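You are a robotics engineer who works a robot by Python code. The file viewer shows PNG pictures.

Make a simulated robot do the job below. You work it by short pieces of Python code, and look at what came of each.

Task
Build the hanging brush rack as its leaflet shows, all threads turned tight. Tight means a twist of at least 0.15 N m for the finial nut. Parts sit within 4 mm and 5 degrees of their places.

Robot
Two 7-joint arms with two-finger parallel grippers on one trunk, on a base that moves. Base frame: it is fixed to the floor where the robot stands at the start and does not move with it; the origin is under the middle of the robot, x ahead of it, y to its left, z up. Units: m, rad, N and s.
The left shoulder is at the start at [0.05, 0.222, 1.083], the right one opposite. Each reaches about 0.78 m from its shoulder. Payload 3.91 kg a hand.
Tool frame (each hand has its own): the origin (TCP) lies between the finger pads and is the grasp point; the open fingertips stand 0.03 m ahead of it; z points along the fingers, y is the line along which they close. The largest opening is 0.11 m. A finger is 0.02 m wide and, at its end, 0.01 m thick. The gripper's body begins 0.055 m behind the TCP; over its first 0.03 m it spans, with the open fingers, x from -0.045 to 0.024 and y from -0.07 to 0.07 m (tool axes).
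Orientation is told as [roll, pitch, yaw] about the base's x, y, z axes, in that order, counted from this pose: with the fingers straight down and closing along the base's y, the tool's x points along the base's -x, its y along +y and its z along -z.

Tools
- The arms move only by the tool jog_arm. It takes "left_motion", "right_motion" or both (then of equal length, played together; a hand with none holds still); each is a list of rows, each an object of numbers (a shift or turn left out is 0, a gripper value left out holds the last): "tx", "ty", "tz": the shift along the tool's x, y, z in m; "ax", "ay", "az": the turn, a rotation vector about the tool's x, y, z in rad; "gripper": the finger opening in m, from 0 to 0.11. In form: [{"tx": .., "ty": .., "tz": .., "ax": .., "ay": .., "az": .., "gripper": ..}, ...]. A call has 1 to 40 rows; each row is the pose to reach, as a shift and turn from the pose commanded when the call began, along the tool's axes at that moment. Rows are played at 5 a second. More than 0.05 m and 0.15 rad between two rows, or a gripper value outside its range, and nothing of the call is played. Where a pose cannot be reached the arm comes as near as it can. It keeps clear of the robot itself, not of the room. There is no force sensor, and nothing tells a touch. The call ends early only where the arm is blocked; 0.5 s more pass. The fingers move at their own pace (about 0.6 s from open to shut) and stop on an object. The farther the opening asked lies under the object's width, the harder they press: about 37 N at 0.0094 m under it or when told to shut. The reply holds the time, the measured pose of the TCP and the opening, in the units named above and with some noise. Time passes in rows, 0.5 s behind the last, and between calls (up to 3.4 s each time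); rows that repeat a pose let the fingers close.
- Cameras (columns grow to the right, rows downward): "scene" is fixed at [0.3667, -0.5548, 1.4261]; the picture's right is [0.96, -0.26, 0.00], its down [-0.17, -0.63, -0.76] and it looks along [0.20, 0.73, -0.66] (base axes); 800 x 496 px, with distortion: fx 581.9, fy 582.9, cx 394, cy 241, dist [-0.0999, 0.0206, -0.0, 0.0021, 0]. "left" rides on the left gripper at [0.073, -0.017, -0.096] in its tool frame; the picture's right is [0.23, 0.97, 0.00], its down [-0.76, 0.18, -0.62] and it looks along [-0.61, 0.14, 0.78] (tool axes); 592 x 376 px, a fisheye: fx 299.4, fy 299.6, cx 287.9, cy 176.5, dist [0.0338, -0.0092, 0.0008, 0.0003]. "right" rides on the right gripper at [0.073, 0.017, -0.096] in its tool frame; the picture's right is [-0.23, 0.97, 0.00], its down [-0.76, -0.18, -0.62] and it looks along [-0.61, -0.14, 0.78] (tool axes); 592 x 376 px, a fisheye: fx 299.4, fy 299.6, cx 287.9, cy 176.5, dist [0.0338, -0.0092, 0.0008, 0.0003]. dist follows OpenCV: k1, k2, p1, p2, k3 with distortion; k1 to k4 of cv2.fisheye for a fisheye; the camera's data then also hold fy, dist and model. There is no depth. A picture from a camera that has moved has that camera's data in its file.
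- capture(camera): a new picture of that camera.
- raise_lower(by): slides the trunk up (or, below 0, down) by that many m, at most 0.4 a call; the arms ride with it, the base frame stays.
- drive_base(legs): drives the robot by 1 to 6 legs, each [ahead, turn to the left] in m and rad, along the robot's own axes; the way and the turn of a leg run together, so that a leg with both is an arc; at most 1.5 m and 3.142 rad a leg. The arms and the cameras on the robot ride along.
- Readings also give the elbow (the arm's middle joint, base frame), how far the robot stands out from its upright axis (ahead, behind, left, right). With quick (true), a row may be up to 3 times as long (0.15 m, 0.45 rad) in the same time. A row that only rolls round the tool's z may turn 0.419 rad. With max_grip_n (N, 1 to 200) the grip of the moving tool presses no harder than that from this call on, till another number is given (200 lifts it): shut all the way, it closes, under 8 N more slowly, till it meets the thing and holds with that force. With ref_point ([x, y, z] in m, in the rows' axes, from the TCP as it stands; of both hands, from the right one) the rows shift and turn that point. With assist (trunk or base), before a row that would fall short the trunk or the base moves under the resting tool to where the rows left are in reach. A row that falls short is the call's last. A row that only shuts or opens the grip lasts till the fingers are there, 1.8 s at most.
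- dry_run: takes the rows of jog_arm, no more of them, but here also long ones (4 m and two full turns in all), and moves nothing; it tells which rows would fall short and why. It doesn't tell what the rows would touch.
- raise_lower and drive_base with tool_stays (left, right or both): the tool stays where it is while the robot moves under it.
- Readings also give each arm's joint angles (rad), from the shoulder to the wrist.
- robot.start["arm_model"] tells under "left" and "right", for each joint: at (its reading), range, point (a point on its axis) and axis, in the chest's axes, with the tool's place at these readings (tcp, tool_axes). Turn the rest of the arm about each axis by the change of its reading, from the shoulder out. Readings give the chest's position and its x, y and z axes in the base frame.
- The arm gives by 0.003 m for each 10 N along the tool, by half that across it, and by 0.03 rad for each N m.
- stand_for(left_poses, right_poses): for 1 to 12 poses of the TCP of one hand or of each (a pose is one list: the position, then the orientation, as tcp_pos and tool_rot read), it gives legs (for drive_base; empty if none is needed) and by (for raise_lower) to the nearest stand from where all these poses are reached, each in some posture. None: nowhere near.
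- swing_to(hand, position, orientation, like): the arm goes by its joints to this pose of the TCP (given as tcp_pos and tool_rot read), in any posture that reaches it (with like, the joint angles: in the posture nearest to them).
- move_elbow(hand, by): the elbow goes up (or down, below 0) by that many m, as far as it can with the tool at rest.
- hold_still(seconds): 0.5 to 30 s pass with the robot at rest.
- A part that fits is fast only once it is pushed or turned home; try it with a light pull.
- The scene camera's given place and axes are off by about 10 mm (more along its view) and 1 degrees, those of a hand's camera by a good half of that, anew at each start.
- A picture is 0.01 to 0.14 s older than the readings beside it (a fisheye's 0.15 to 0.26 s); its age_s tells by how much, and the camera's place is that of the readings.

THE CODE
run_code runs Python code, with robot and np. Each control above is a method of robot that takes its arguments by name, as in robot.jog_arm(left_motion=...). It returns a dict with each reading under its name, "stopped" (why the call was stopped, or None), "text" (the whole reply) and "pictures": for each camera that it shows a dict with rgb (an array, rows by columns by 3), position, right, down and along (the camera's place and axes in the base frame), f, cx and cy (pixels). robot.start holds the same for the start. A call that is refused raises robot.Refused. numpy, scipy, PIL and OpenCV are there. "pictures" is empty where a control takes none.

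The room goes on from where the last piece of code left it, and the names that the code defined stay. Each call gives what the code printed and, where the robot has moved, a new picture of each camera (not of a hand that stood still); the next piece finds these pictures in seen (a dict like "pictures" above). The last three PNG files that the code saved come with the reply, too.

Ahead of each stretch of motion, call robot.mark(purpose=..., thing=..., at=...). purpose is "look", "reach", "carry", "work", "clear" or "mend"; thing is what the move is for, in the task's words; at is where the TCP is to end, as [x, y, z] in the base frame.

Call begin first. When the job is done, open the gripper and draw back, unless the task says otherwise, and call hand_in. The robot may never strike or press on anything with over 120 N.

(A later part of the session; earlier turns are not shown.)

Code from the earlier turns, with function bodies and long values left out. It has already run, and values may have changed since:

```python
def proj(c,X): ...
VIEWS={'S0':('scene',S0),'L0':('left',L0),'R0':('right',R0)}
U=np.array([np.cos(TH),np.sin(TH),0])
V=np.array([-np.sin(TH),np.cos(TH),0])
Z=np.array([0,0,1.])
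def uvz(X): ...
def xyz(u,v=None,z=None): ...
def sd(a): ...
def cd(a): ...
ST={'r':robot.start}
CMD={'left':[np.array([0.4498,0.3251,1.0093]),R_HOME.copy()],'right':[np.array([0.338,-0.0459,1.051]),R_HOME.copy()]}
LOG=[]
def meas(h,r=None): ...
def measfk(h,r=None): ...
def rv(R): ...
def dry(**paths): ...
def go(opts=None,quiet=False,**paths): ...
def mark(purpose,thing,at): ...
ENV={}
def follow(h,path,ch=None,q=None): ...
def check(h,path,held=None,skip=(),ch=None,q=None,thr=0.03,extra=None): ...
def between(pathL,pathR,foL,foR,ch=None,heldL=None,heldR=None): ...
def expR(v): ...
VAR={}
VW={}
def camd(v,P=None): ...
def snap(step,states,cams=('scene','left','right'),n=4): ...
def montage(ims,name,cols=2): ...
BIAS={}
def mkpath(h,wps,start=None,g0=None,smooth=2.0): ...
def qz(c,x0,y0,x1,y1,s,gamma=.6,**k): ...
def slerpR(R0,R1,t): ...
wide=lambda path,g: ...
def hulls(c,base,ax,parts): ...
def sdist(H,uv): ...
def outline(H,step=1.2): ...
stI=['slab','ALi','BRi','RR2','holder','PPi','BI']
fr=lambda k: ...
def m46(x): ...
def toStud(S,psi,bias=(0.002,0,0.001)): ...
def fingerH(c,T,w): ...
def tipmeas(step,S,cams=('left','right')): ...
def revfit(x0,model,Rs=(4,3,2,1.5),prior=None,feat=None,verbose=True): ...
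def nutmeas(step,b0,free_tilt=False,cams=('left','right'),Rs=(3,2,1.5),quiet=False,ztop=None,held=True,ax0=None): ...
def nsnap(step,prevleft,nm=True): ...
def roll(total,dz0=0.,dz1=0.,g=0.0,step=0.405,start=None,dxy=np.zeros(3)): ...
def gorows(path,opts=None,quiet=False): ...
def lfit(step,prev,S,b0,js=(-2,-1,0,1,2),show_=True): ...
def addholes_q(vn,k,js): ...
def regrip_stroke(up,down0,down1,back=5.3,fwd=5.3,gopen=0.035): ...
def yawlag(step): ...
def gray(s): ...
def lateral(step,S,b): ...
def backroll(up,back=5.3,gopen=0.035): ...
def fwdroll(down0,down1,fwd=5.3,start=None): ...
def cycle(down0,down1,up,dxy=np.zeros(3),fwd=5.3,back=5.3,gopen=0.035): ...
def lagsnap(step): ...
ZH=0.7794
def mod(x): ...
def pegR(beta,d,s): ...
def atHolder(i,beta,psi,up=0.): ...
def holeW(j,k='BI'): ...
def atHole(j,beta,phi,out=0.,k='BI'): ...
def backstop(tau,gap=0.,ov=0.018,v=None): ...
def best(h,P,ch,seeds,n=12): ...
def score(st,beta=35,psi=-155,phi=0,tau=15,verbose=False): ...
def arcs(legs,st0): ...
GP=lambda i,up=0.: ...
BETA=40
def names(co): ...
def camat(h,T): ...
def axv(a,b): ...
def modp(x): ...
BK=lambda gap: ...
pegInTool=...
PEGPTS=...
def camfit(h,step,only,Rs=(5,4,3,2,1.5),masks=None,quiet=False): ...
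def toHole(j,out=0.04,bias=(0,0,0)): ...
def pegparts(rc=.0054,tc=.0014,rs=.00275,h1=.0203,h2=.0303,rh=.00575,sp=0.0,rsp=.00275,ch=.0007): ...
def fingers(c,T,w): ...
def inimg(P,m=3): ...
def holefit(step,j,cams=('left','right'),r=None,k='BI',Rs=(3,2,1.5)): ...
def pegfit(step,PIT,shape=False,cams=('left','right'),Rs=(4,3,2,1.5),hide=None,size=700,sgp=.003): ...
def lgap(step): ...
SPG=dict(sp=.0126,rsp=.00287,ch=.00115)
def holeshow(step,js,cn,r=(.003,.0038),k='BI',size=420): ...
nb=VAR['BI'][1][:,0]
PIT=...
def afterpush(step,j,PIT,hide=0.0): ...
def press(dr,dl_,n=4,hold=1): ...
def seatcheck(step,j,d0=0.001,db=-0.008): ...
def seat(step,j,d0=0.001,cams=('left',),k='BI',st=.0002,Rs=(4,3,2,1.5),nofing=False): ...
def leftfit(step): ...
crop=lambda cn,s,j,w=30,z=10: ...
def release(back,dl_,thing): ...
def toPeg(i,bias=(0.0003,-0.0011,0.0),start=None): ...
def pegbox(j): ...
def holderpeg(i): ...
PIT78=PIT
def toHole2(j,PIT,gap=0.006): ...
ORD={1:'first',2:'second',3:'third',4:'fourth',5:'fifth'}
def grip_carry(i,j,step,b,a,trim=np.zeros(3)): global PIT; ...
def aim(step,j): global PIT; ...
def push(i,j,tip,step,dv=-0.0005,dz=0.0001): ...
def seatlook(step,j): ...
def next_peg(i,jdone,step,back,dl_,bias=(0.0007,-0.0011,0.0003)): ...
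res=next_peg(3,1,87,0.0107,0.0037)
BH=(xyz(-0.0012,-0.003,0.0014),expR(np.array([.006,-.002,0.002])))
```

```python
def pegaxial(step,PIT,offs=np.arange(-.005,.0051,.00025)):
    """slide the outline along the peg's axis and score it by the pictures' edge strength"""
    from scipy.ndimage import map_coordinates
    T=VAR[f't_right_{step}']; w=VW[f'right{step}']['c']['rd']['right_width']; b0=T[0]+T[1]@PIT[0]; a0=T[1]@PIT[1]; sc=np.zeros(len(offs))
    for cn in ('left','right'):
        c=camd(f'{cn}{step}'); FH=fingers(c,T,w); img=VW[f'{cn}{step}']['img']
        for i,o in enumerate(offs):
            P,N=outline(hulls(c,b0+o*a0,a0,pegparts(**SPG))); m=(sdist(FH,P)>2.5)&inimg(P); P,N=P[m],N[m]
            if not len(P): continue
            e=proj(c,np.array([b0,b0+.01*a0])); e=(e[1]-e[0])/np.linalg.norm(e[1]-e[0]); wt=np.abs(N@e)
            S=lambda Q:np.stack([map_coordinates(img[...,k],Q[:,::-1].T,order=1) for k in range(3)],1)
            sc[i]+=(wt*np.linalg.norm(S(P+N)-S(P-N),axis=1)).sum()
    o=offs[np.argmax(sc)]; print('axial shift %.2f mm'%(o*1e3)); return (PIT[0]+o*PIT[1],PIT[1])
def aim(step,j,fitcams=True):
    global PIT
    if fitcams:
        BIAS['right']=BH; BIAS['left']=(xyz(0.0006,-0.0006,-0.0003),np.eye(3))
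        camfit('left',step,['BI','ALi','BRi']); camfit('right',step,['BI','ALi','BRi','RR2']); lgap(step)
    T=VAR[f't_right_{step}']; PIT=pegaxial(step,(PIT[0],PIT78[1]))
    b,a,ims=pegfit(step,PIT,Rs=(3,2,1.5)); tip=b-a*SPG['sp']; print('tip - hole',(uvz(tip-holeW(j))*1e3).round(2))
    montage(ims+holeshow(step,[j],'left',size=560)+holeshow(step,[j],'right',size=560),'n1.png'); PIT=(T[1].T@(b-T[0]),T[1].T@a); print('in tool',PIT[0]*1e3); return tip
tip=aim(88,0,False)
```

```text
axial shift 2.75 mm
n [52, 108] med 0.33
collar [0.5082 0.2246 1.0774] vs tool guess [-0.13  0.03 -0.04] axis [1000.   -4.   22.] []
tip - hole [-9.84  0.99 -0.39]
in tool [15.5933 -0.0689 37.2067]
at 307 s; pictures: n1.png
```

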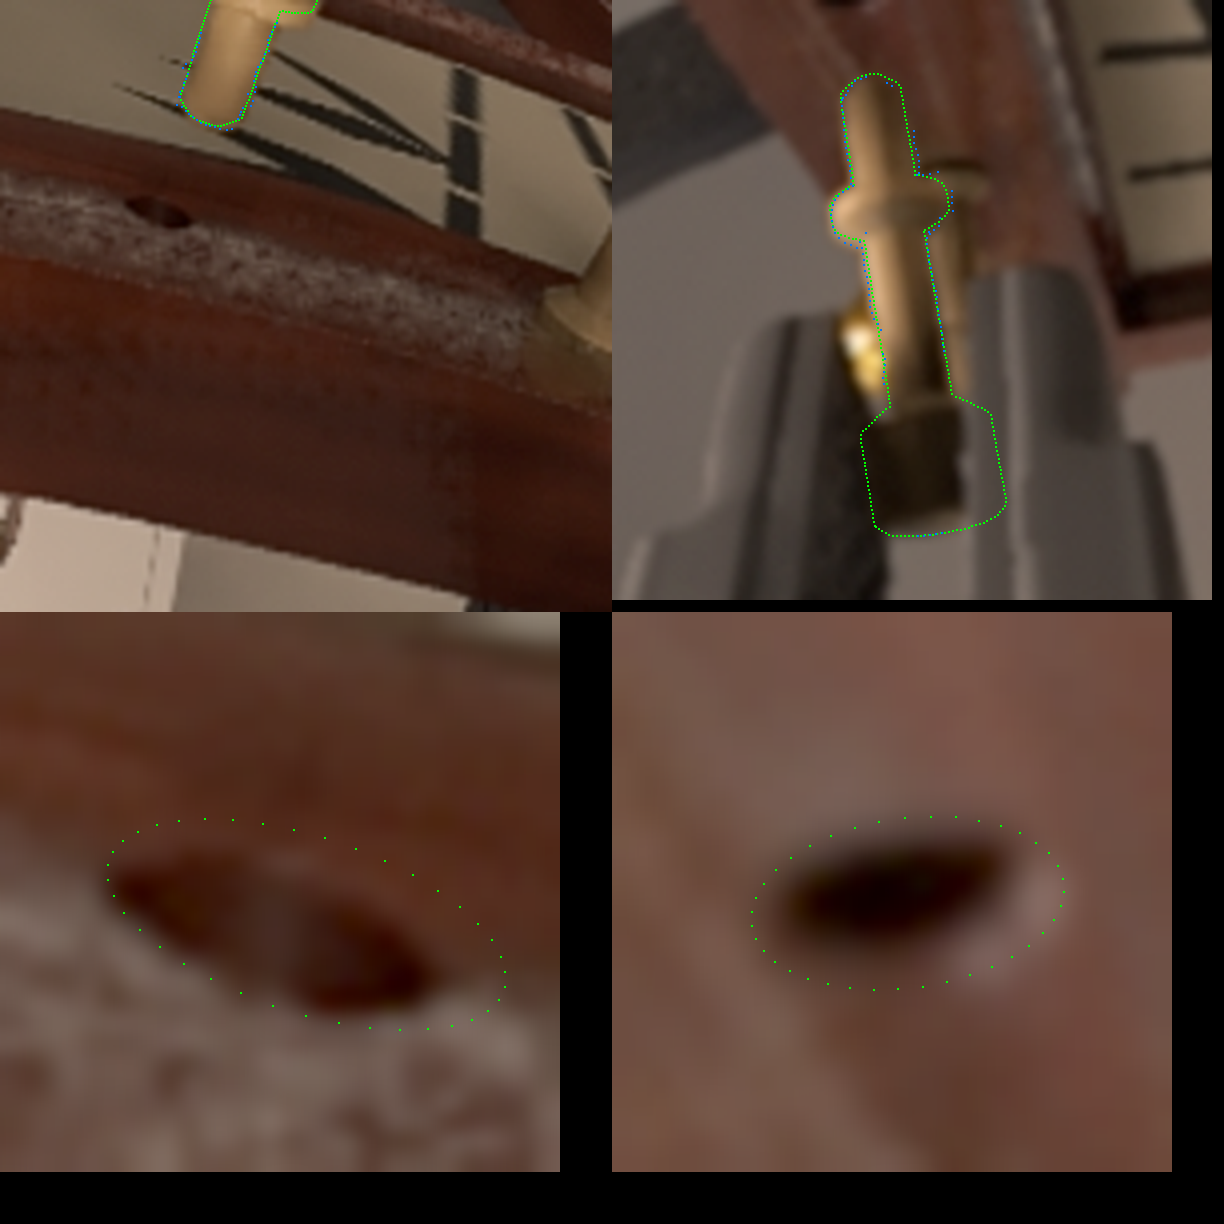

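```python
OVER=0.009; LB=0.003
def push(i,j,tip,step,dv=-0.0005,dz=0.0001):
    p,R=CMD['right']; pl_,Rl_=CMD['left']; e=holeW(j)+dv*V+dz*Z-tip; gap=e@nb; dl=e-gap*nb; tot=gap+SPG['sp']+OVER
    ts=[max(0.001,gap*.25),gap-0.003,gap,gap+0.004,gap+0.008,gap+0.012,gap+0.0155,gap+0.019,tot,tot]
    ls=[0,0,0,0,0.1,0.35,0.6,0.85,1,1]
    pr=[(p+dl+t*nb,R,0.0) for t in ts]; pl2=[(pl_-LB*t*nb,Rl_,0.11) for t in ls]
    d=dry(left=pl2,right=pr)
    if 'every row' not in d['text']: return
    mark('work',ORD[i]+' peg',pr[-1][0]); r=go(right=pr,left=pl2); snap(step,stI)
    d0,ims=seatlook(step,j)
    montage([crop('left',step,j),qz(camd(f'right{step}'),237,85,297,145,10,.7)]+ims,'n1.png',cols=3); return d0
push(3,0,tip,89,dv=-0.0006)
```

```text
dry 10 rows: every row is in reach
t 308.8 stopped None base [0.0693, -0.0725, 0.834] chest [0.0688, -0.0726, 1.1959]
right uvz [0.4932 0.2119 1.0775] meas-cmd mm [-10.   -1.2   0.6] mrad [ 9.6 -5.3 17.4] | fk-cmd [-9.9 -1.9  0.8] [10.7 -1.3 16.7] w 0.0106
   q [1.602, 0.131, -2.005, 1.737, -0.131, -1.398, 0.438] elbow [ 0.461 -0.149  1.197]
left uvz [0.5643 0.2201 1.107 ] meas-cmd mm [ 3.3 -0.7  2.1] mrad [  0.  -14.9  -5.2] | fk-cmd [ 3.3 -0.7  0.7] [ -0.1 -15.8  -4.1] w 0.1098
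   q [1.607, 0.075, -1.213, 0.813, 1.293, -1.625, 0.227] elbow [0.248 0.266 1.213]
   chest lean (x up, y up) mrad 0.1 0.0
('left89', 'BI') 976 med 0.23; 
left true-cmd mm [ 3.3  0.5 -0.6] tool-axes mrad [ -2.  -16.5   4.8]
left finger gaps [1.11, 0.94]
('left',) n [34] collar stands off 0.43 mm lat [0.77 0.  ] tilt [0. 1.]
at 309 s; pictures: scene, right, n1.png
```

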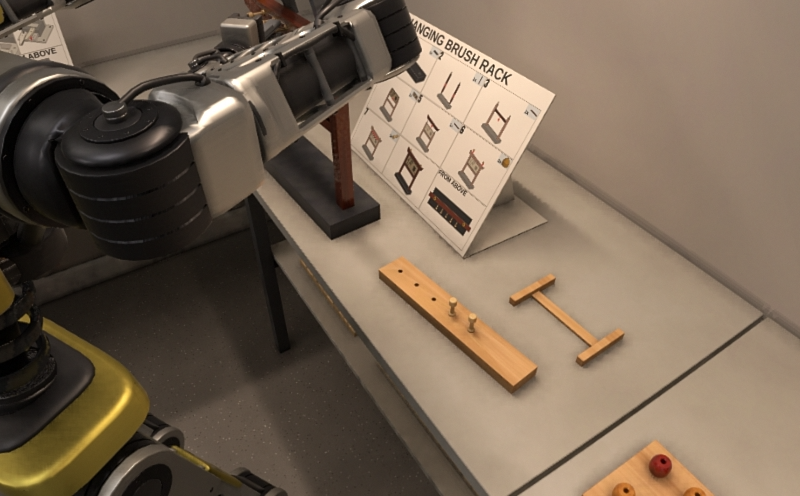

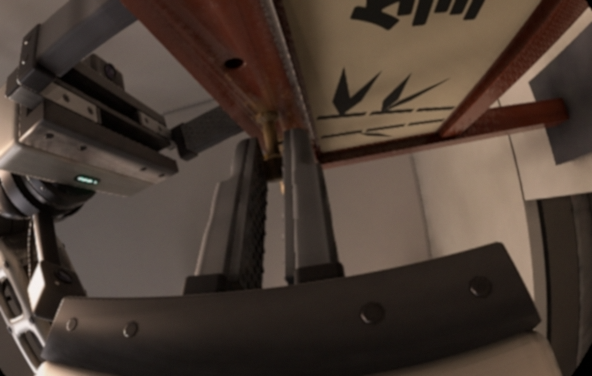

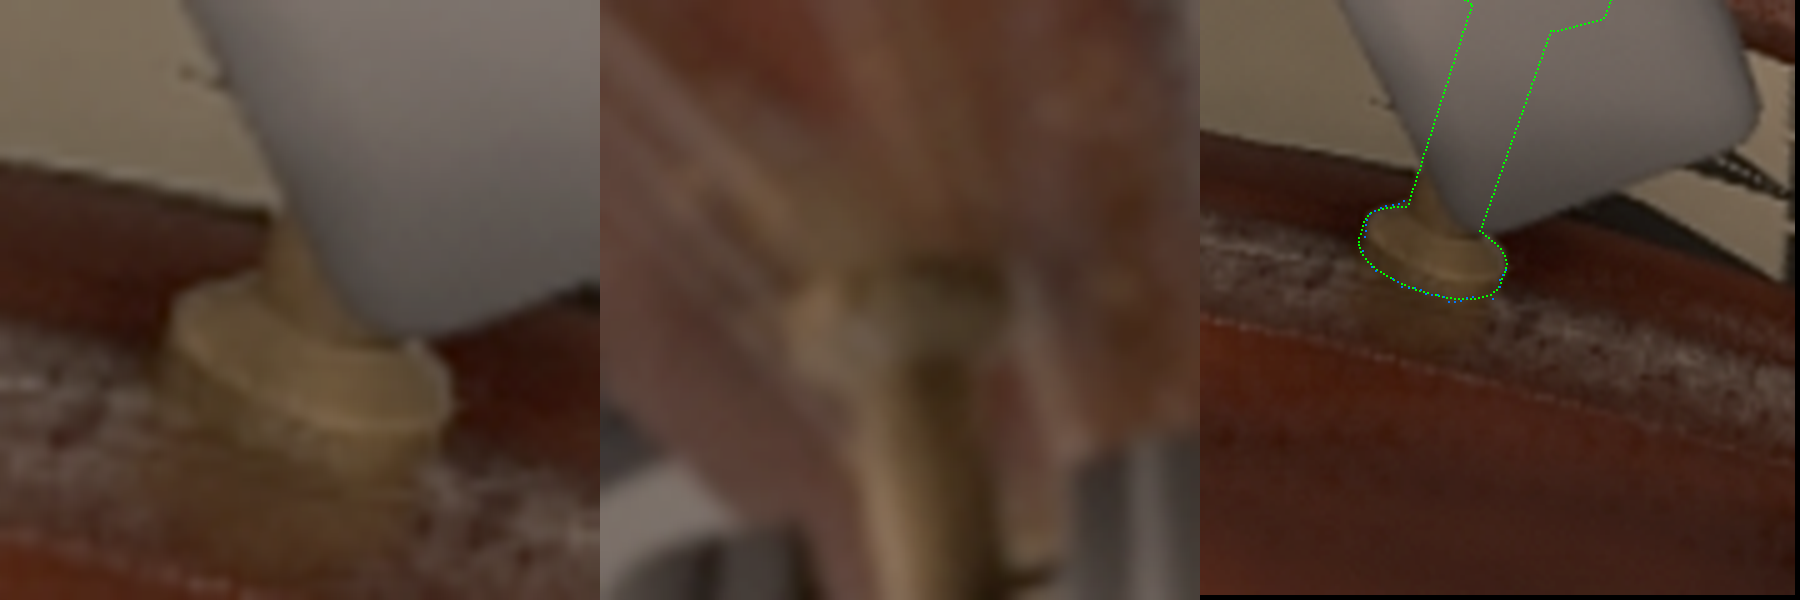

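```python
res=next_peg(4,0,90,0.009,0.003,bias=(0.0007,-0.0009,0.001))
```

```text
right 21 rows; near: {'finger-in0': (6.0, 0), 'finger-hp4': (5.4, 19), 'finger-hp5': (4.1, 19), 'finger-holder': (12.2, 19)}
   ik err max 0.0000 q end [ 0.92  1.37 -1.78  2.06  0.03 -0.65  1.55] elbow [ 0.369 -0.497  1.148]
between arms min 0.050 at row 0
dry 21 rows: every row is in reach
t 315.5 stopped None base [0.0693, -0.0725, 0.834] chest [0.0688, -0.0732, 1.198]
right uvz [ 0.5349 -0.2201  0.8206] meas-cmd mm [ 3.2 -0.5  0.8] mrad [ 6.2 -3.2  3.7] | fk-cmd [ 2.2 -1.7 -0.2] [ 6.  -4.5  2.1] w 0.0274
   q [1.058, 1.37, -1.934, 2.053, -0.009, -0.635, 1.611] elbow [ 0.373 -0.494  1.152]
   chest lean (x up, y up) mrad -0.1 0.0
('right90', 'slab') 193 med 0.24; ('right90', 'holder') 933 med 0.18; 
right true-cmd mm [ 2.1 -1.   2.5] tool-axes mrad [-2.1 -5.8  1.1]
expected [18.3418  0.6725 40.71  ]
n [161] med 0.13
collar in tool [18.75  0.63 39.36] head centre [ 2.57  0.66 19.91] tilt mrad [4. 1.]
('left90', 'BI') 999 med 0.27; 
left true-cmd mm [ 0.7  0.6 -0.6] tool-axes mrad [-2.7 -2.2  1.9]
left finger gaps [1.62, 1.11]
('left',) n [154] collar stands off 0.17 mm lat [ 0.26 -0.01] tilt [-20.  -0.]
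('left',) n [170] collar stands off 0.34 mm lat [-0.3  -0.02] tilt [-1. 37.]
('left',) n [118] collar stands off 0.57 mm lat [0.25 0.01] tilt [-27.  45.]
at 316 s; pictures: scene, right, n2.png, n1.png
```

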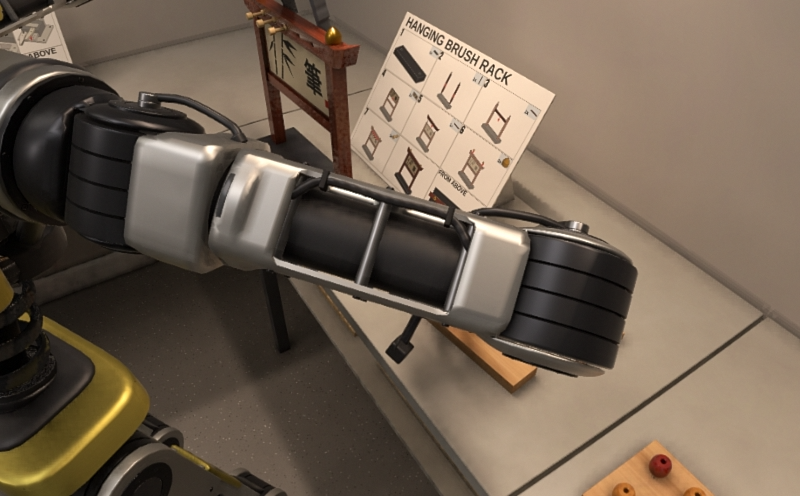

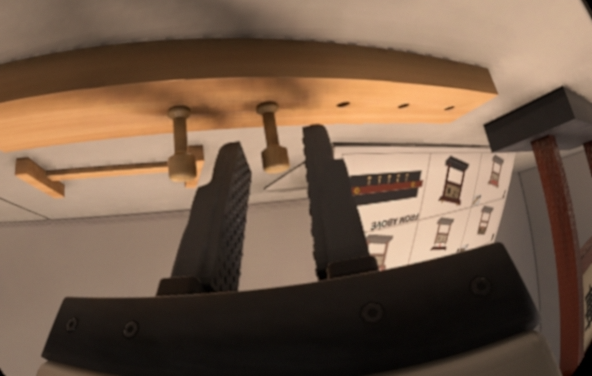

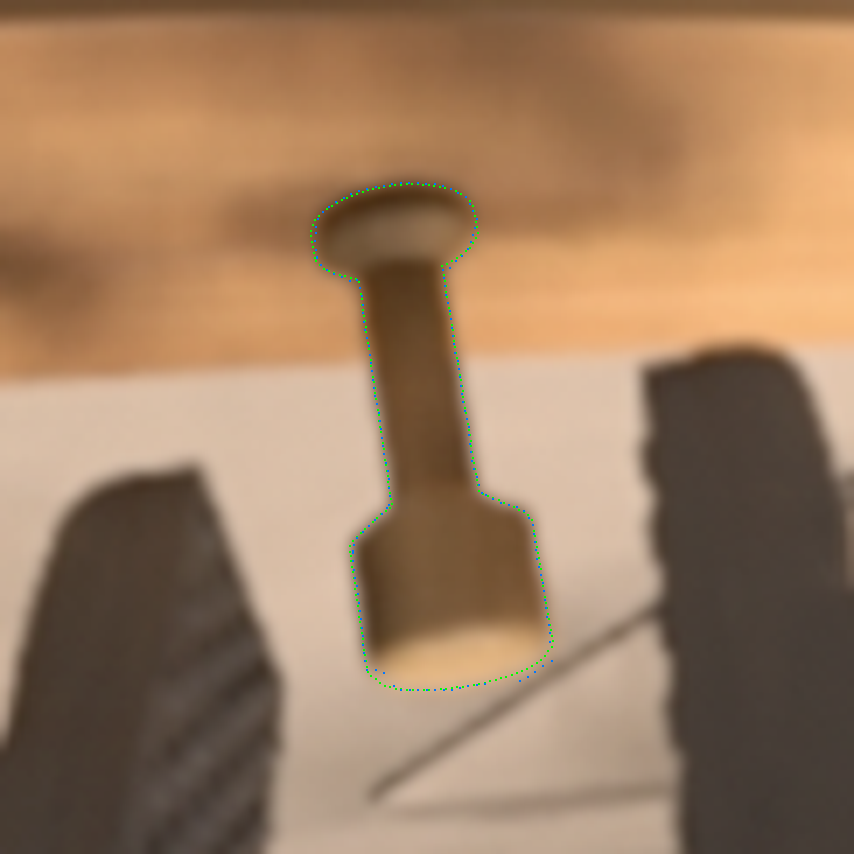

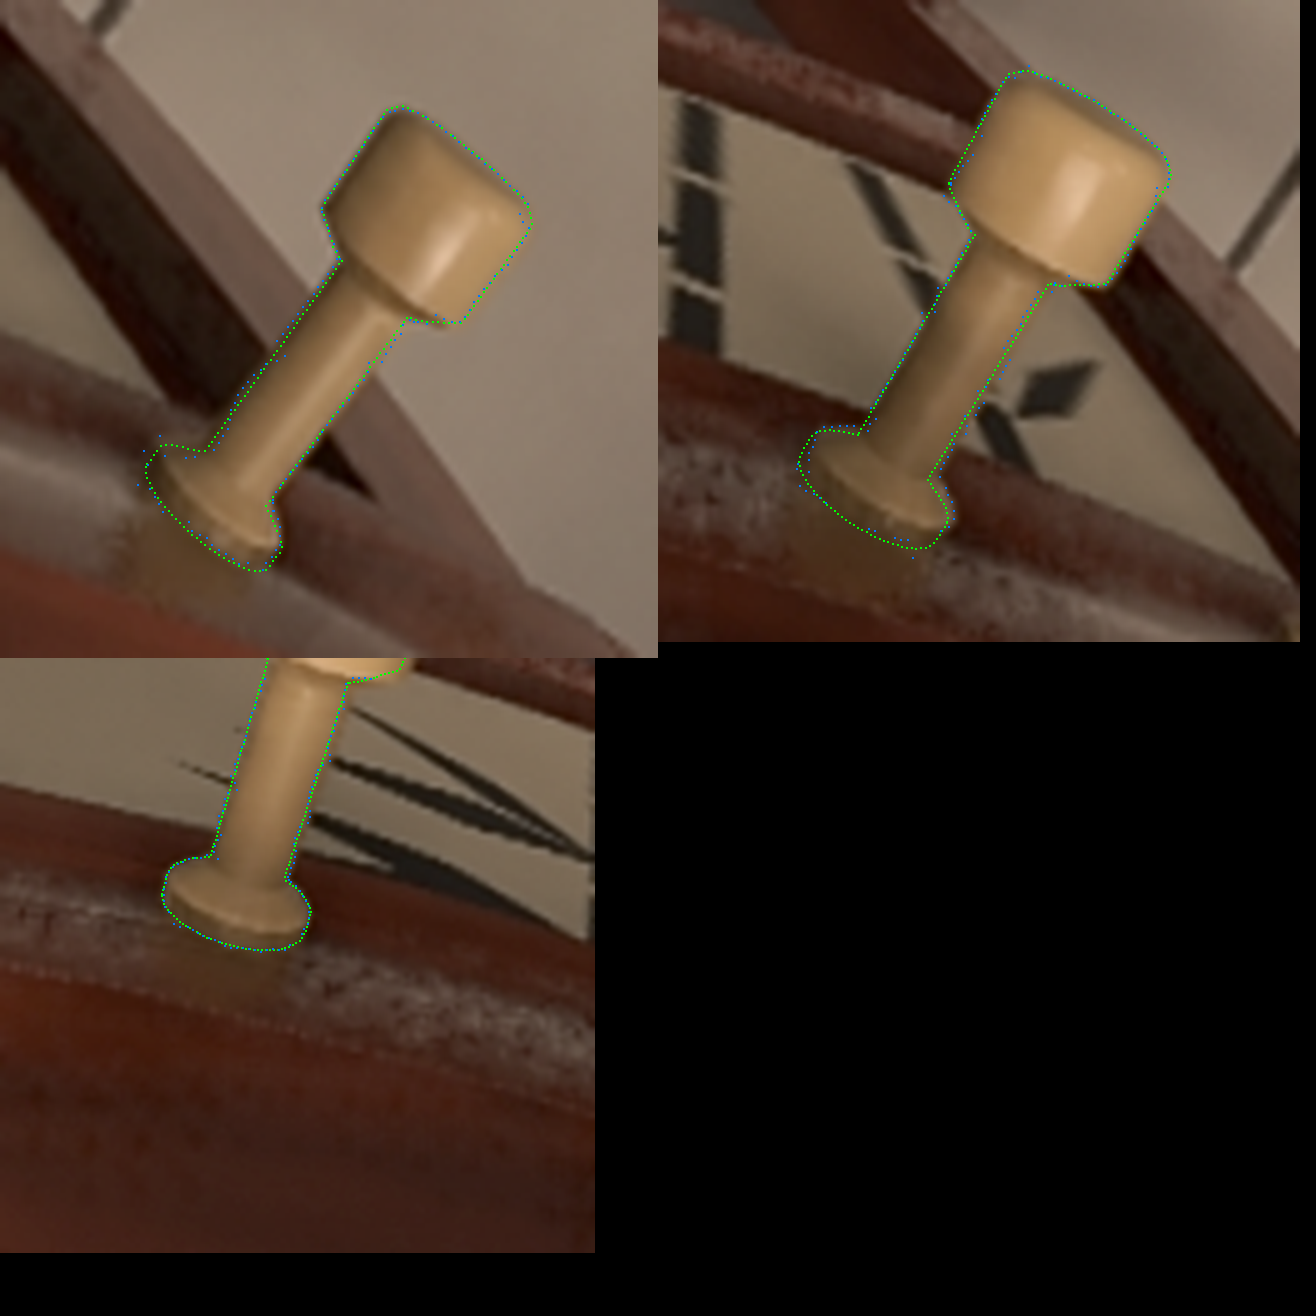

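```python
BH=(xyz(-0.0016,-0.0022,0.001),expR(np.array([.008,0,0.003])))
toHole2.__defaults__=(0.005,)
tip=grip_carry(4,-1,91,res[0]-0.0007*np.array([sd(BETA),0,cd(BETA)]),res[2])
```

```text
width 0.0106
right 23 rows; near: {'finger-holder': (14.6, 0), 'finger-hp5': (10.0, 0), 'held-table': (6.0, 0), 'held-holder': (-7.0, 0), 'held-hp5': (29.9, 1), 'held-beamI': (1.5, 21), 'held-panelI': (13.6, 21), 'finger-in0': (22.9, 21), 'finger-beamI': (28.2, 21)}
   ik err max 0.0000 q end [ 1.37  0.29 -1.79  1.92 -0.3  -1.47  0.18] elbow [ 0.467 -0.196  1.135]
between arms min 0.056 at row 21
dry 23 rows: every row is in reach
t 321.7 stopped None base [0.0693, -0.0725, 0.834] chest [0.0681, -0.0715, 1.2011]
right uvz [0.4741 0.1688 1.0782] meas-cmd mm [ 1.1 -1.7  1.7] mrad [10.6 -1.9  1.4] | fk-cmd [ 0.7 -1.4  2. ] [ 9.9 -3.7 -0.4] w 0.0106
   q [1.559, 0.232, -1.99, 1.93, -0.195, -1.524, 0.387] elbow [ 0.47  -0.177  1.189]
   chest lean (x up, y up) mrad 0.0 0.1
('left91', 'ALi') 156 med 0.26; ('left91', 'BI') 978 med 0.28; 
left true-cmd mm [ 0.8  0.  -0.7] tool-axes mrad [-3.2 -1.3  1.8]
('right91', 'ALi') 318 med 0.28; ('right91', 'RR2') 263 med 0.25; ('right91', 'BI') 231 med 0.41; 
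right true-cmd mm [-0.  -0.6  0.8] tool-axes mrad [ 9.6 -2.2  5.5]
left finger gaps [1.61, 1.09]
axial shift 2.00 mm
n [29, 105] med 0.27
collar [0.5122 0.18   1.0782] vs tool guess [-0.23 -0.46  0.49] axis [998.  46.  37.] []
tip - hole [-5.68  1.9   0.57]
in tool [17.2593 -0.535  36.5776]
at 322 s; pictures: scene, right, n1.png
```

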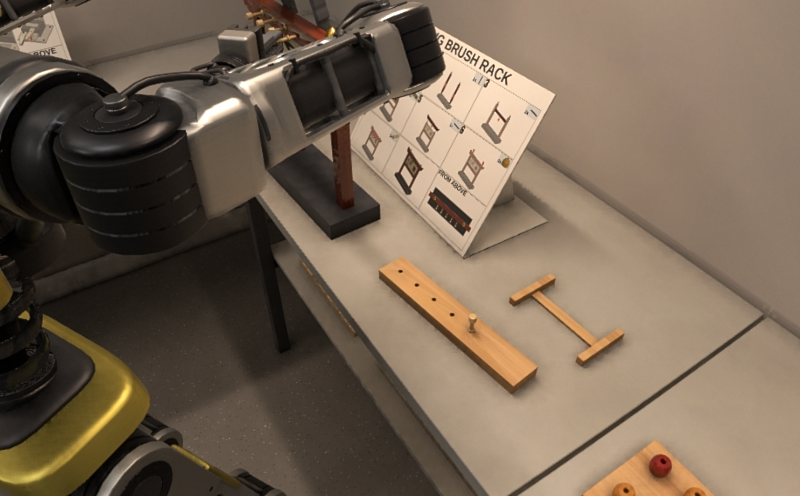

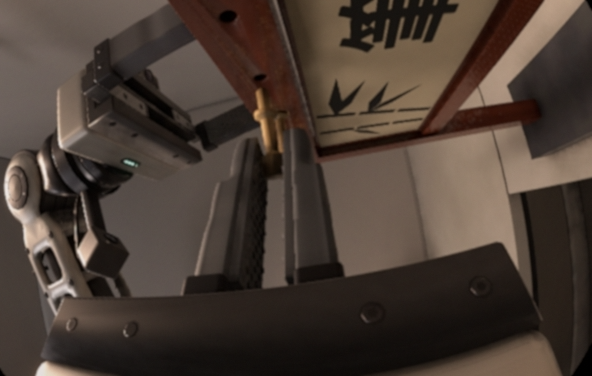

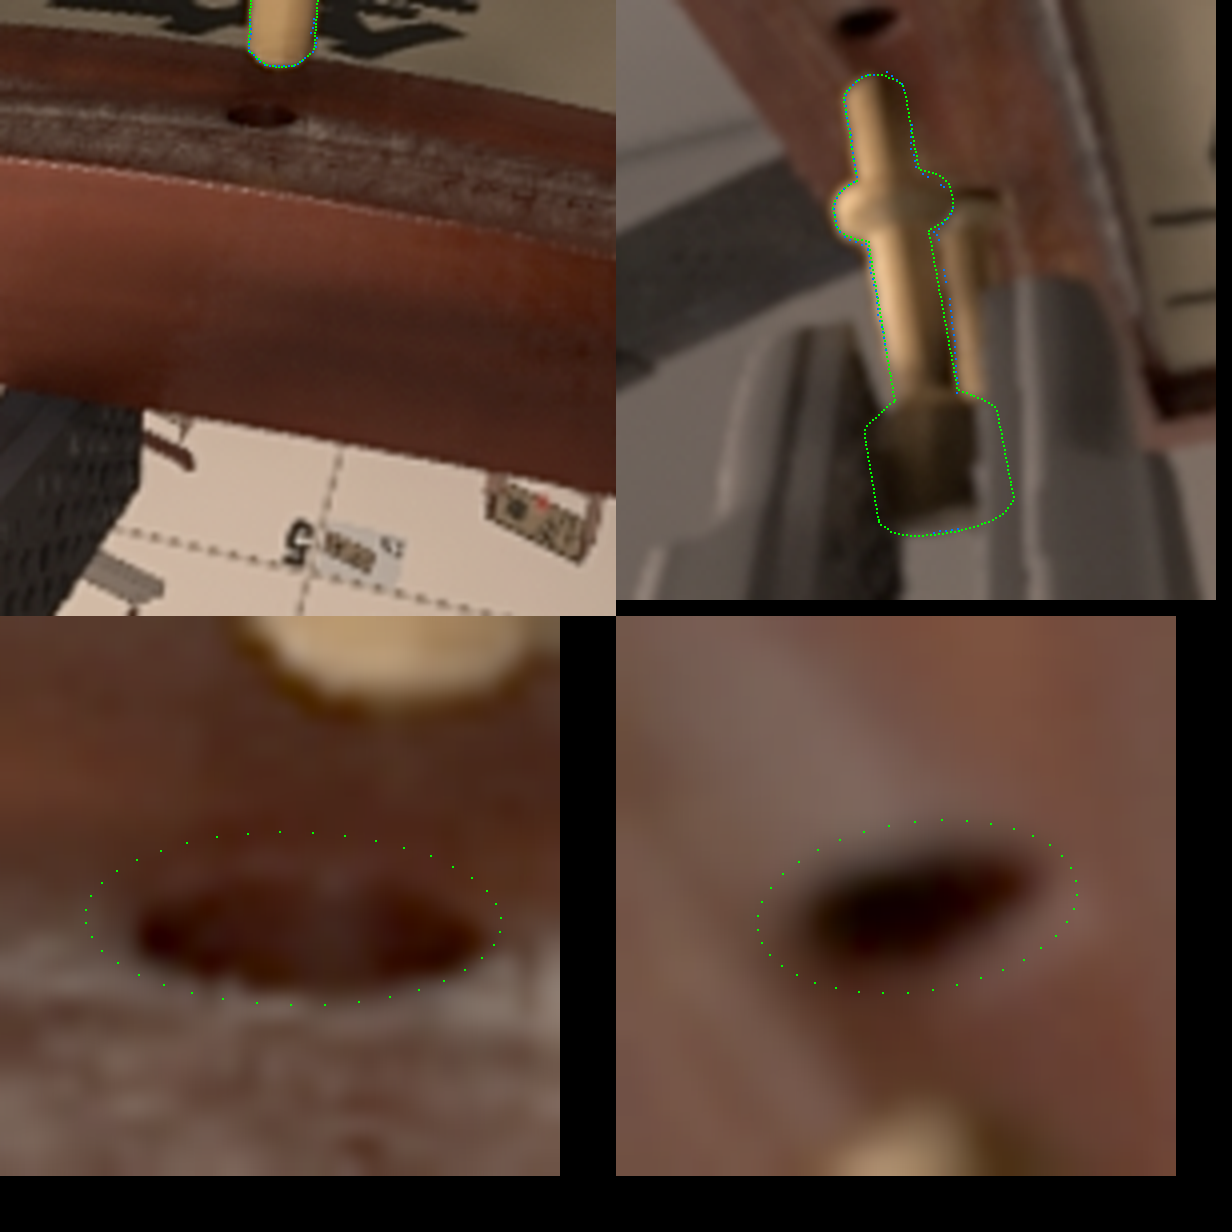

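```python
push(4,-1,tip,92,dv=0.0003,dz=0.0)
```

```text
dry 10 rows: every row is in reach
t 323.9 stopped None base [0.0693, -0.0725, 0.834] chest [0.0679, -0.0716, 1.2012]
right uvz [0.4914 0.1656 1.0775] meas-cmd mm [-8.9 -3.2  1.3] mrad [10.5 -3.2 17.4] | fk-cmd [-8.6 -1.1  2. ] [ 8.9 -2.6 19.2] w 0.0106
   q [1.564, 0.278, -1.993, 1.908, -0.216, -1.44, 0.398] elbow [ 0.471 -0.19   1.192]
left uvz [0.5639 0.2202 1.1073] meas-cmd mm [ 2.9 -0.7  2.4] mrad [  1.  -16.9  -1. ] | fk-cmd [2.6 0.7 1.2] [  2.6 -15.7   0.1] w 0.1098
   q [1.597, 0.079, -1.215, 0.824, 1.286, -1.62, 0.236] elbow [0.244 0.268 1.215]
   chest lean (x up, y up) mrad 0.3 -0.1
('left92', 'BI') 970 med 0.23; 
left true-cmd mm [ 3.3  0.5 -0.5] tool-axes mrad [ -3.5 -17.4   4.5]
left finger gaps [1.18, 0.97]
('left',) n [41] collar stands off 0.21 mm lat [1.02 0.01] tilt [-0.  1.]
at 324 s; pictures: scene, right, n1.png
```

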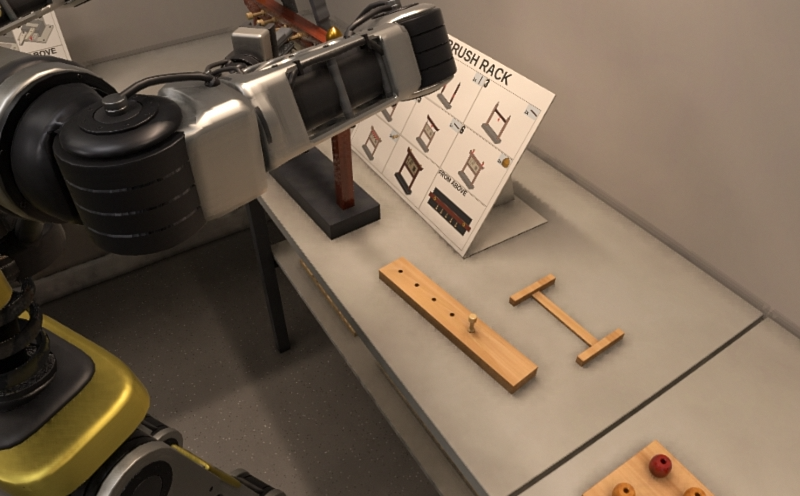

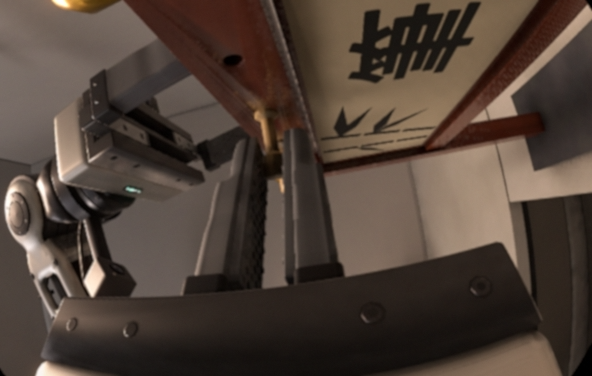

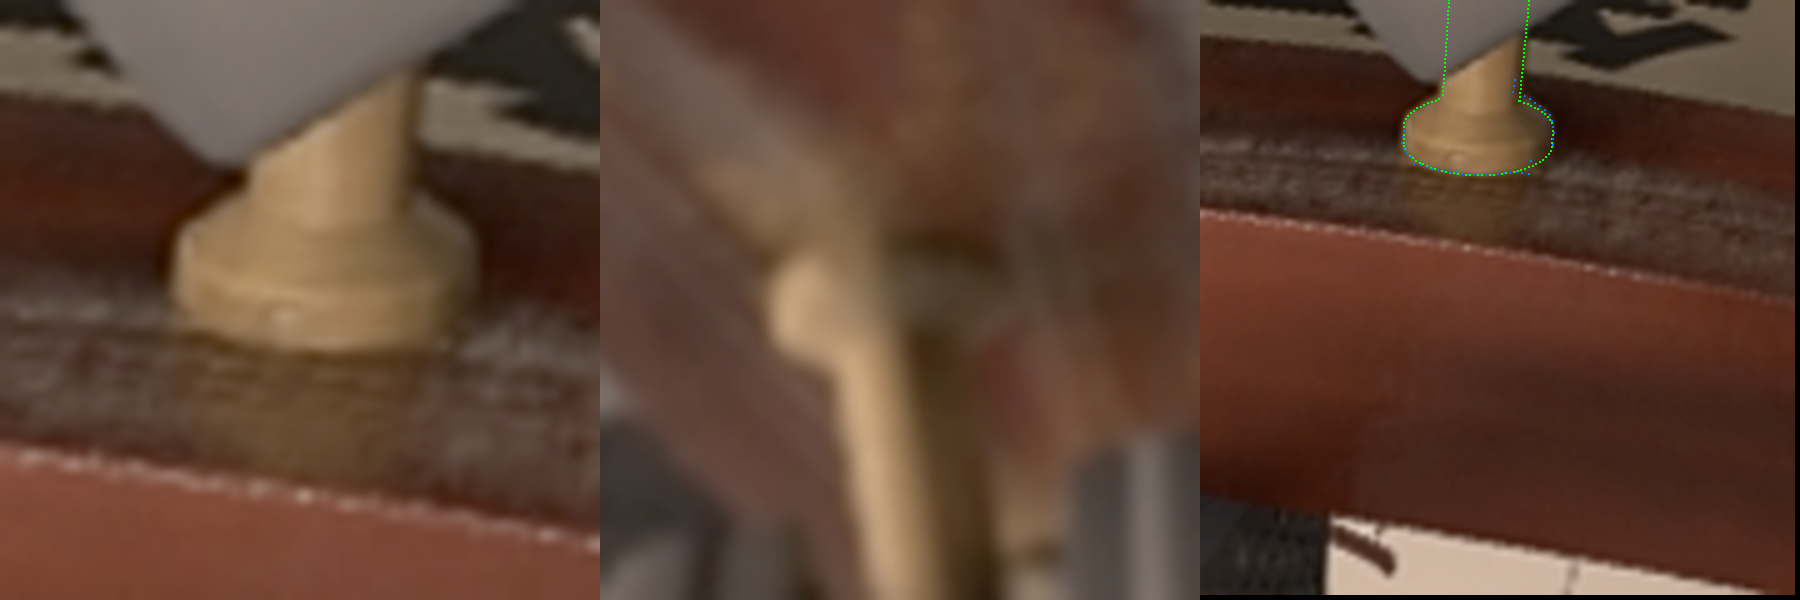

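```python
res=next_peg(5,-1,93,0.009,0.003,bias=(0.0018,-0.001,0.001))
```

```text
right 21 rows; near: {'finger-in-1': (8.2, 0), 'finger-hp5': (4.7, 19), 'finger-holder': (12.2, 19)}
   ik err max 0.0017 q end [ 0.9   1.47 -1.81  2.03 -0.06 -0.52  1.61] elbow [ 0.351 -0.511  1.168]
between arms min 0.062 at row 0
dry 21 rows: every row is in reach
t 328.0 stopped None base [0.0693, -0.0724, 0.834] chest [0.0682, -0.0724, 1.1985]
right uvz [ 0.4576 -0.0883  0.9702] meas-cmd mm [-76.2 170.8 150.4] mrad [-387.4 -678.   384.9] | fk-cmd [-77.4 170.3 150.5] [-387.5 -676.6  386. ] w 0.0284
   q [1.215, 0.953, -2.026, 2.519, -0.293, -1.653, 1.047] elbow [ 0.444 -0.396  1.128]
   chest lean (x up, y up) mrad 0.0 -0.2
('right93', 'slab') 324 med 0.16; 
right true-cmd mm [-76.4 169.6 151. ] tool-axes mrad [ 270.5 -394.4 -733.1]
expected [251.1141  -4.8478  92.1268]
n [0] med 0.00
collar in tool [251.11  -4.85  92.13] head centre [234.85  -4.85  72.75] tilt mrad [0. 0.]
('left93', 'BI') 981 med 0.27; 
left true-cmd mm [0.5 0.5 0. ] tool-axes mrad [-1.8 -3.8  3. ]
left finger gaps [1.49, 1.11]
('left',) n [152] collar stands off 0.01 mm lat [ 1.51 -0.7 ] tilt [-26.  -0.]
('left',) n [166] collar stands off 0.32 mm lat [ 0.11 -0.  ] tilt [-1. 38.]
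('left',) n [115] collar stands off 0.62 mm lat [ 0.77 -0.01] tilt [-27.  59.]
('left',) n [71] collar stands off 0.22 mm lat [ 1.05 -0.01] tilt [-1.  1.]
at 328 s; pictures: scene, right, n2.png, n1.png
```

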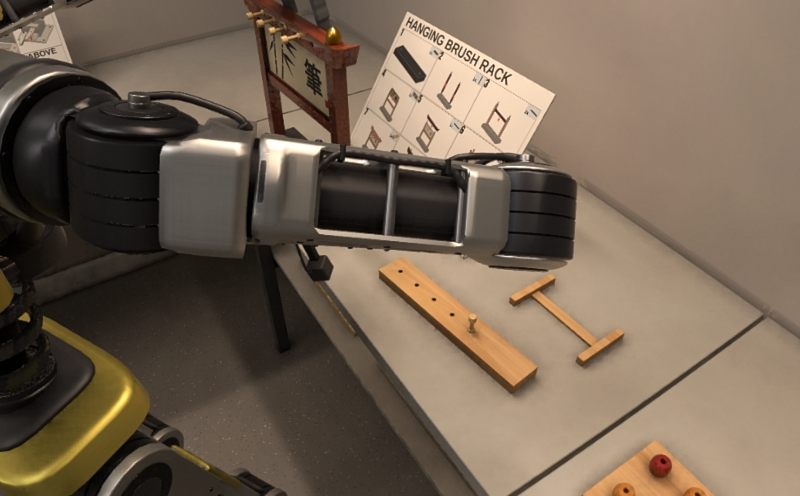

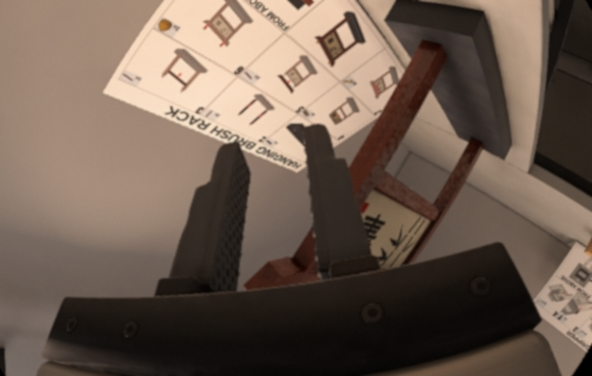

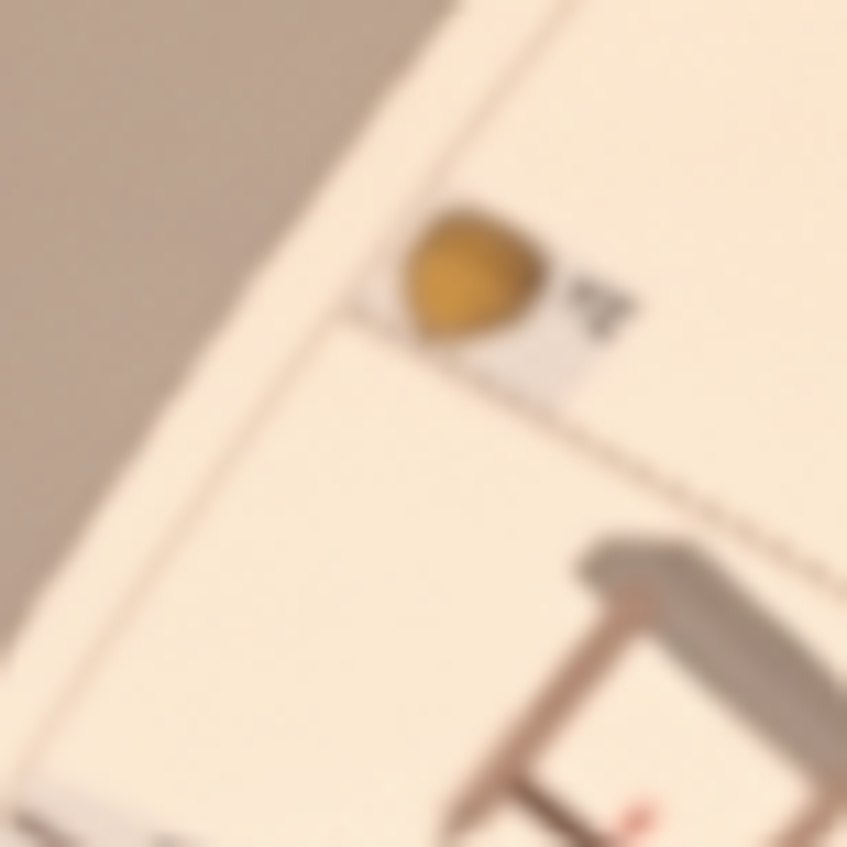

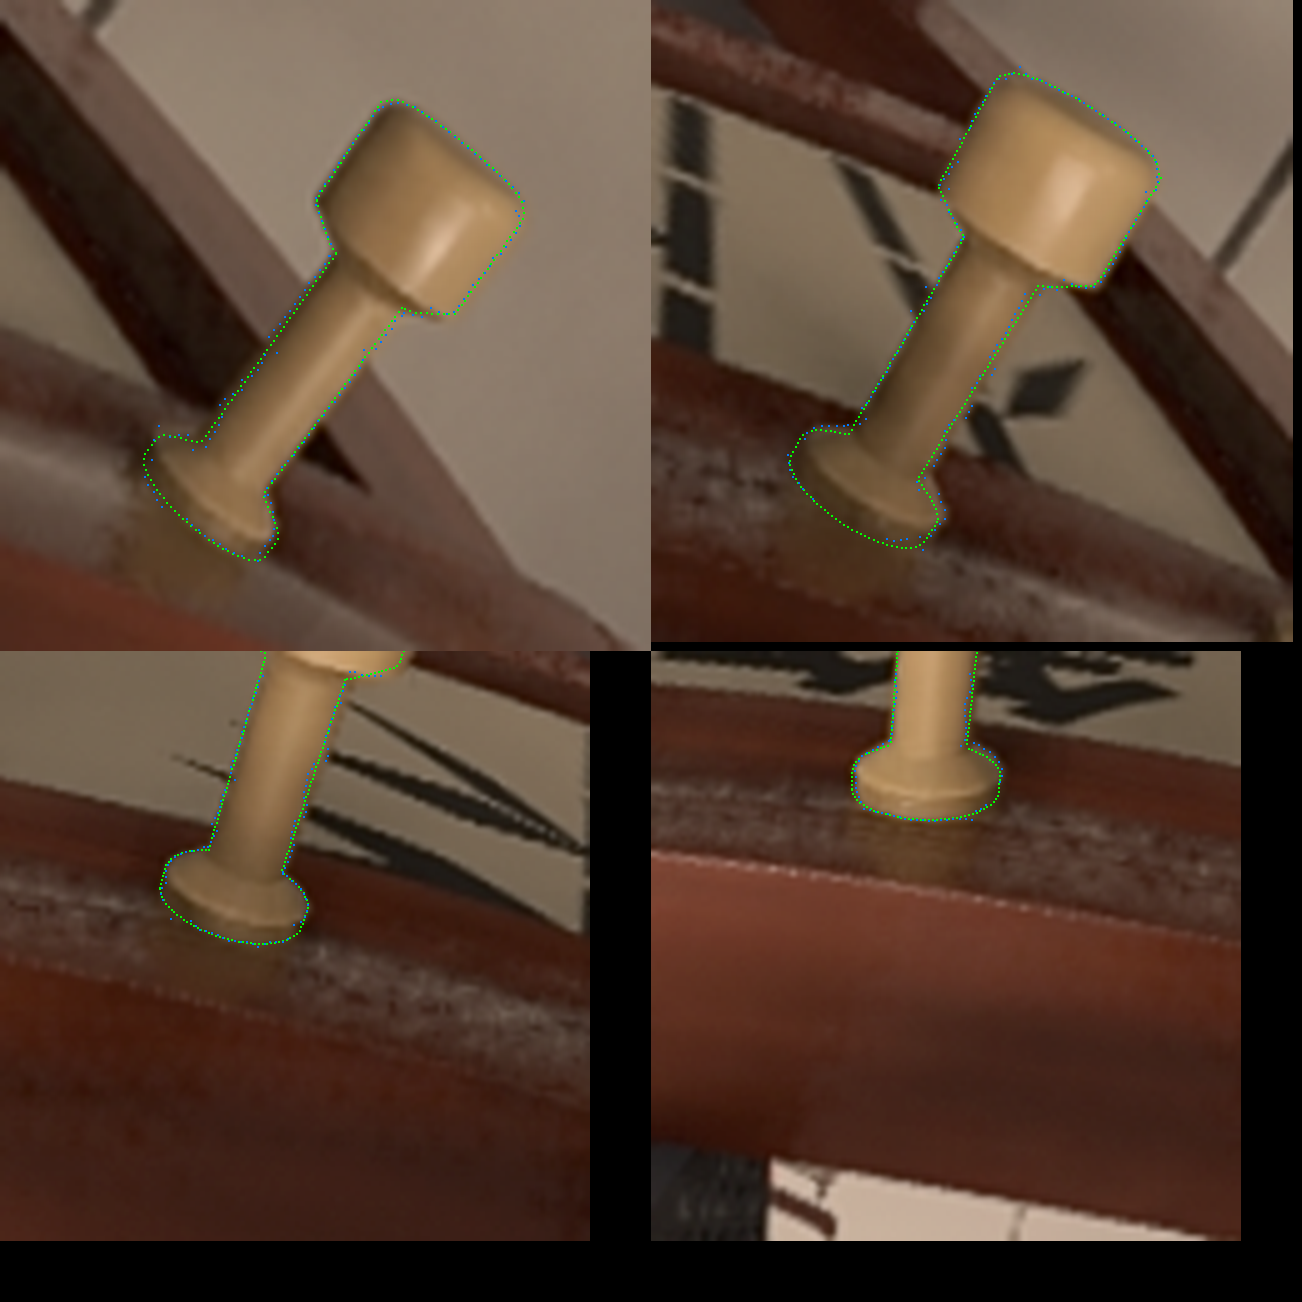

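```python
print(ST['r']['text'][:1500]); print(LOG[-2]['right_tcp_pos'],LOG[-2]['right_tool_rot'])
```

```text
clock: 328.0
left_tcp_pos: [0.4517, 0.4029, 1.1068]
left_tool_rot: [-0.005, -0.224, 0.355]
left_width: 0.1097
left_joint angles: [1.606, 0.065, -1.206, 0.794, 1.286, -1.637, 0.22]
left_elbow: [0.1401, 0.3341, 1.2181]
right_tcp_pos: [0.4596, 0.0771, 0.9702]
right_tool_rot: [-1.025, -0.682, 1.974]
right_width: 0.0284
right_joint angles: [1.215, 0.953, -2.026, 2.519, -0.293, -1.653, 1.047]
right_elbow: [0.5543, -0.2164, 1.1276]
right hand out of reach, approached as far as the arm can: row 10 (row 10: joint 4 at its end (1 is at the shoulder); short by 0.033 m and 0.122 rad)
right joints allow a turn about the tool's z of: [3.491, -4.538]
trunk travel left (down, up): [-0.443, 0.04]
robot x, y, heading: [0.0693, -0.0724, 0.834]
stands out: [0.653, 0.293, 0.296, 0.521]
chest position: [0.0682, -0.0724, 1.1985]
chest axes: [[0.6743, 0.7385, 0.0], [-0.7385, 0.6743, -0.0002], [-0.0002, 0.0002, 1.0]]
[0.3791, 0.3193, 1.0769] [-1.576, 0.003, 2.616]
at 328 s; pictures: none, as the robot has not moved
```

```python
print(robot.dry_run(right_motion=[{'tx':0.0}])['text'][:300])
pm,Rm=meas('right',ST['r']); pf,Rf=measfk('right',ST['r']); Tv=VAR['t_right_93']; print(uvz(pm),uvz(pf),uvz(Tv[0]),rv(Rm.T@Tv[1])*1e3,rv(Rf.T@Tv[1])*1e3)
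CMD['right']=[(pm+pf)/2-xyz(0.0005,-0.0018,0.0012),expR(-xyz(.008,-.003,.002))@slerpR(Rm,Rf,.5)]
p,R=CMD['right']; G=GP(5); G=(G[0]-xyz(0.0018,-0.001,0.001),G[1])
P=mkpath('right',[dict(p=G[0]+0.085*Z-0.015*U+0.02*V,R=slerpR(R,G[1],.85),v=.04),dict(p=G[0]+0.035*Z,R=G[1],v=.03),dict(p=G[0],v=.013)],smooth=2.0); P+=[P[-1]]
fo=check('right',P); print('q4',np.array([f[0][3] for f in fo]).round(2)); d=dry(right=P)
def toHole3(j,PIT,gap=0.005,start=None):
    p,R=start or CMD['right']; Rt=atHole(j,BETA,0)[1]; Rt=expR(np.cross(-Rt@PIT[1],nb))@Rt
    H=(holeW(j)-(gap+SPG['sp'])*nb-Rt@PIT[0]-BH[0],Rt@BH[1].T)
    w=[dict(p=p+0.028*Z,v=.010),dict(p=p+0.07*Z+0.015*V,R=slerpR(R,H[1],.05),v=.035),dict(p=xyz(0.505,-0.07,0.97),R=slerpR(R,H[1],.35),v=.043),
       dict(p=xyz(0.45,0.05,1.04),R=slerpR(R,H[1],.72),v=.04),dict(p=H[0]-0.026*U-0.012*V-0.006*Z,R=slerpR(R,H[1],.97),v=.04),dict(p=H[0]-0.012*U,R=H[1],v=.016),dict(p=H[0],v=.009)]
    P=mkpath('right',w,start=(p,R),smooth=2.0); return P+[P[-1]]
P2=toHole3(-2,PIT,start=G); fo2=check('right',wide(P2,.012),held=PEGPTS,q=fo[-1][0]); print('q4',np.array([f[0][3] for f in fo2]).round(2))
```

```text
every row is in reach
[ 0.4576 -0.0883  0.9702] [ 0.4564 -0.0888  0.9702] [ 0.4575 -0.0895  0.9708] [ 0.7448 -1.2219 -4.7123] [ 2.3252 -1.9948 -4.3914]
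right 14 rows; near: {'finger-hp5': (4.7, 12), 'finger-holder': (12.2, 12)}
   ik err max 0.0019 q end [ 1.01  1.47 -1.9   2.04 -0.05 -0.53  1.61] elbow [ 0.352 -0.512  1.167]
q4 [2.51 2.51 2.51 2.49 2.46 2.4  2.33 2.24 2.16 2.1  2.07 2.04 2.04 2.04]
dry 14 rows: every row is in reach
right 23 rows; near: {'finger-holder': (14.7, 0), 'finger-hp5': (-2.3, 0), 'held-table': (6.0, 0), 'held-holder': (-7.0, 0), 'held-hp5': (-3.7, 2), 'held-postR': (24.8, 16), 'held-beamI': (-0.7, 21), 'held-panelI': (11.3, 21), 'finger-in-1': (20.2, 21), 'finger-beamI': (25.9, 21)}
   ik err max 0.0000 q end [ 1.46  0.37 -1.89  2.07 -0.25 -1.58  0.27] elbow [ 0.476 -0.218  1.16 ]
q4 [2.04 2.06 2.09 2.14 2.22 2.3  2.36 2.4  2.4  2.39 2.38 2.37 2.35 2.32 2.28 2.24 2.2  2.15 2.11 2.09 2.07 2.07 2.07]
at 328 s; pictures: scene
```

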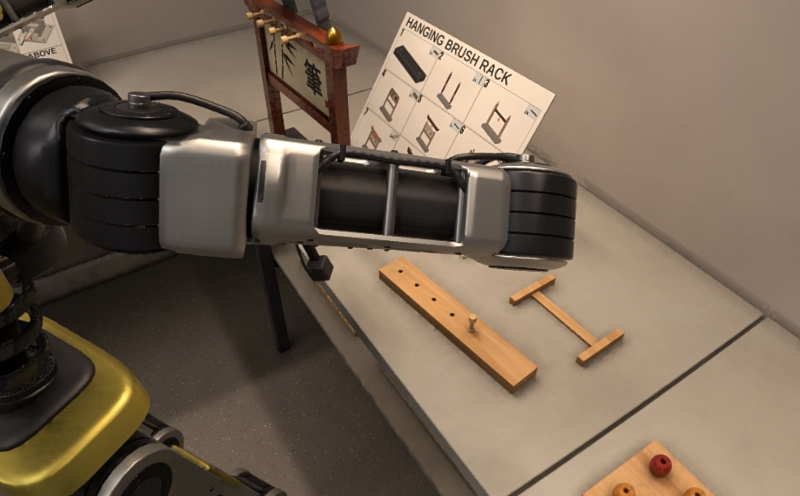

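```python
P=mkpath('right',[dict(p=p+0.03*U-0.04*V-0.02*Z,R=slerpR(R,G[1],.25),v=.035),dict(p=G[0]+0.085*Z-0.005*U+0.02*V,R=slerpR(R,G[1],.87),v=.04),dict(p=G[0]+0.045*Z,R=G[1],v=.03),dict(p=G[0]+0.025*Z,v=.015)],smooth=2.0); P+=[P[-1]]
fo=check('right',P); print('q4',np.array([f[0][3] for f in fo]).round(2)); d=dry(right=P)
if 'every row' in d['text']:
    mark('reach','fifth peg',GP(5)[0]); r=go(right=P); print([l for l in r['text'].split('\n') if 'reach' in l]); snap(94,stI)
    BIAS['right']=(xyz(0.0018,-0.001,0.001),expR(np.array([0,-.006,.003]))); T=camfit('right',94,['holder','slab'],Rs=(8,6,4,3,2,1.5)); x0=T[1].T@(np.r_[VAR['p5'][:2],ZH]-T[0]); print('expected',x0*1e3); b,a=pegInTool(94,x0)
```

```text
right 12 rows; near: {'finger-hp5': (8.7, 10)}
   ik err max 0.0000 q end [ 1.07  1.54 -1.91  2.1   0.08 -0.54  1.48] elbow [ 0.34  -0.52   1.179]
q4 [2.51 2.5  2.48 2.46 2.42 2.37 2.29 2.21 2.15 2.11 2.1  2.1 ]
dry 12 rows: every row is in reach
t 330.6 stopped None base [0.0693, -0.0725, 0.834] chest [0.0675, -0.0731, 1.204]
right uvz [ 0.5349 -0.2607  0.8438] meas-cmd mm [ 1.1 -1.6 -1. ] mrad [ 4.4 -3.1  3.4] | fk-cmd [ 0.1 -1.  -2. ] [ 3.6 -2.9  4.2] w 0.0284
   q [1.11, 1.518, -1.965, 2.08, 0.028, -0.522, 1.527] elbow [ 0.342 -0.517  1.178]
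   chest lean (x up, y up) mrad 0.0 0.0
[]
('right94', 'slab') 174 med 0.25; ('right94', 'holder') 924 med 0.20; 
right true-cmd mm [ 1.2  0.1 -0.2] tool-axes mrad [-4.2 -3.8  1.7]
expected [31.7689 -1.5365 58.5063]
n [150] med 0.16
collar in tool [32.31 -2.45 57.76] head centre [16.07 -2.31 38.36] tilt mrad [1. 6.]
at 331 s; pictures: scene, right, n2.png
```

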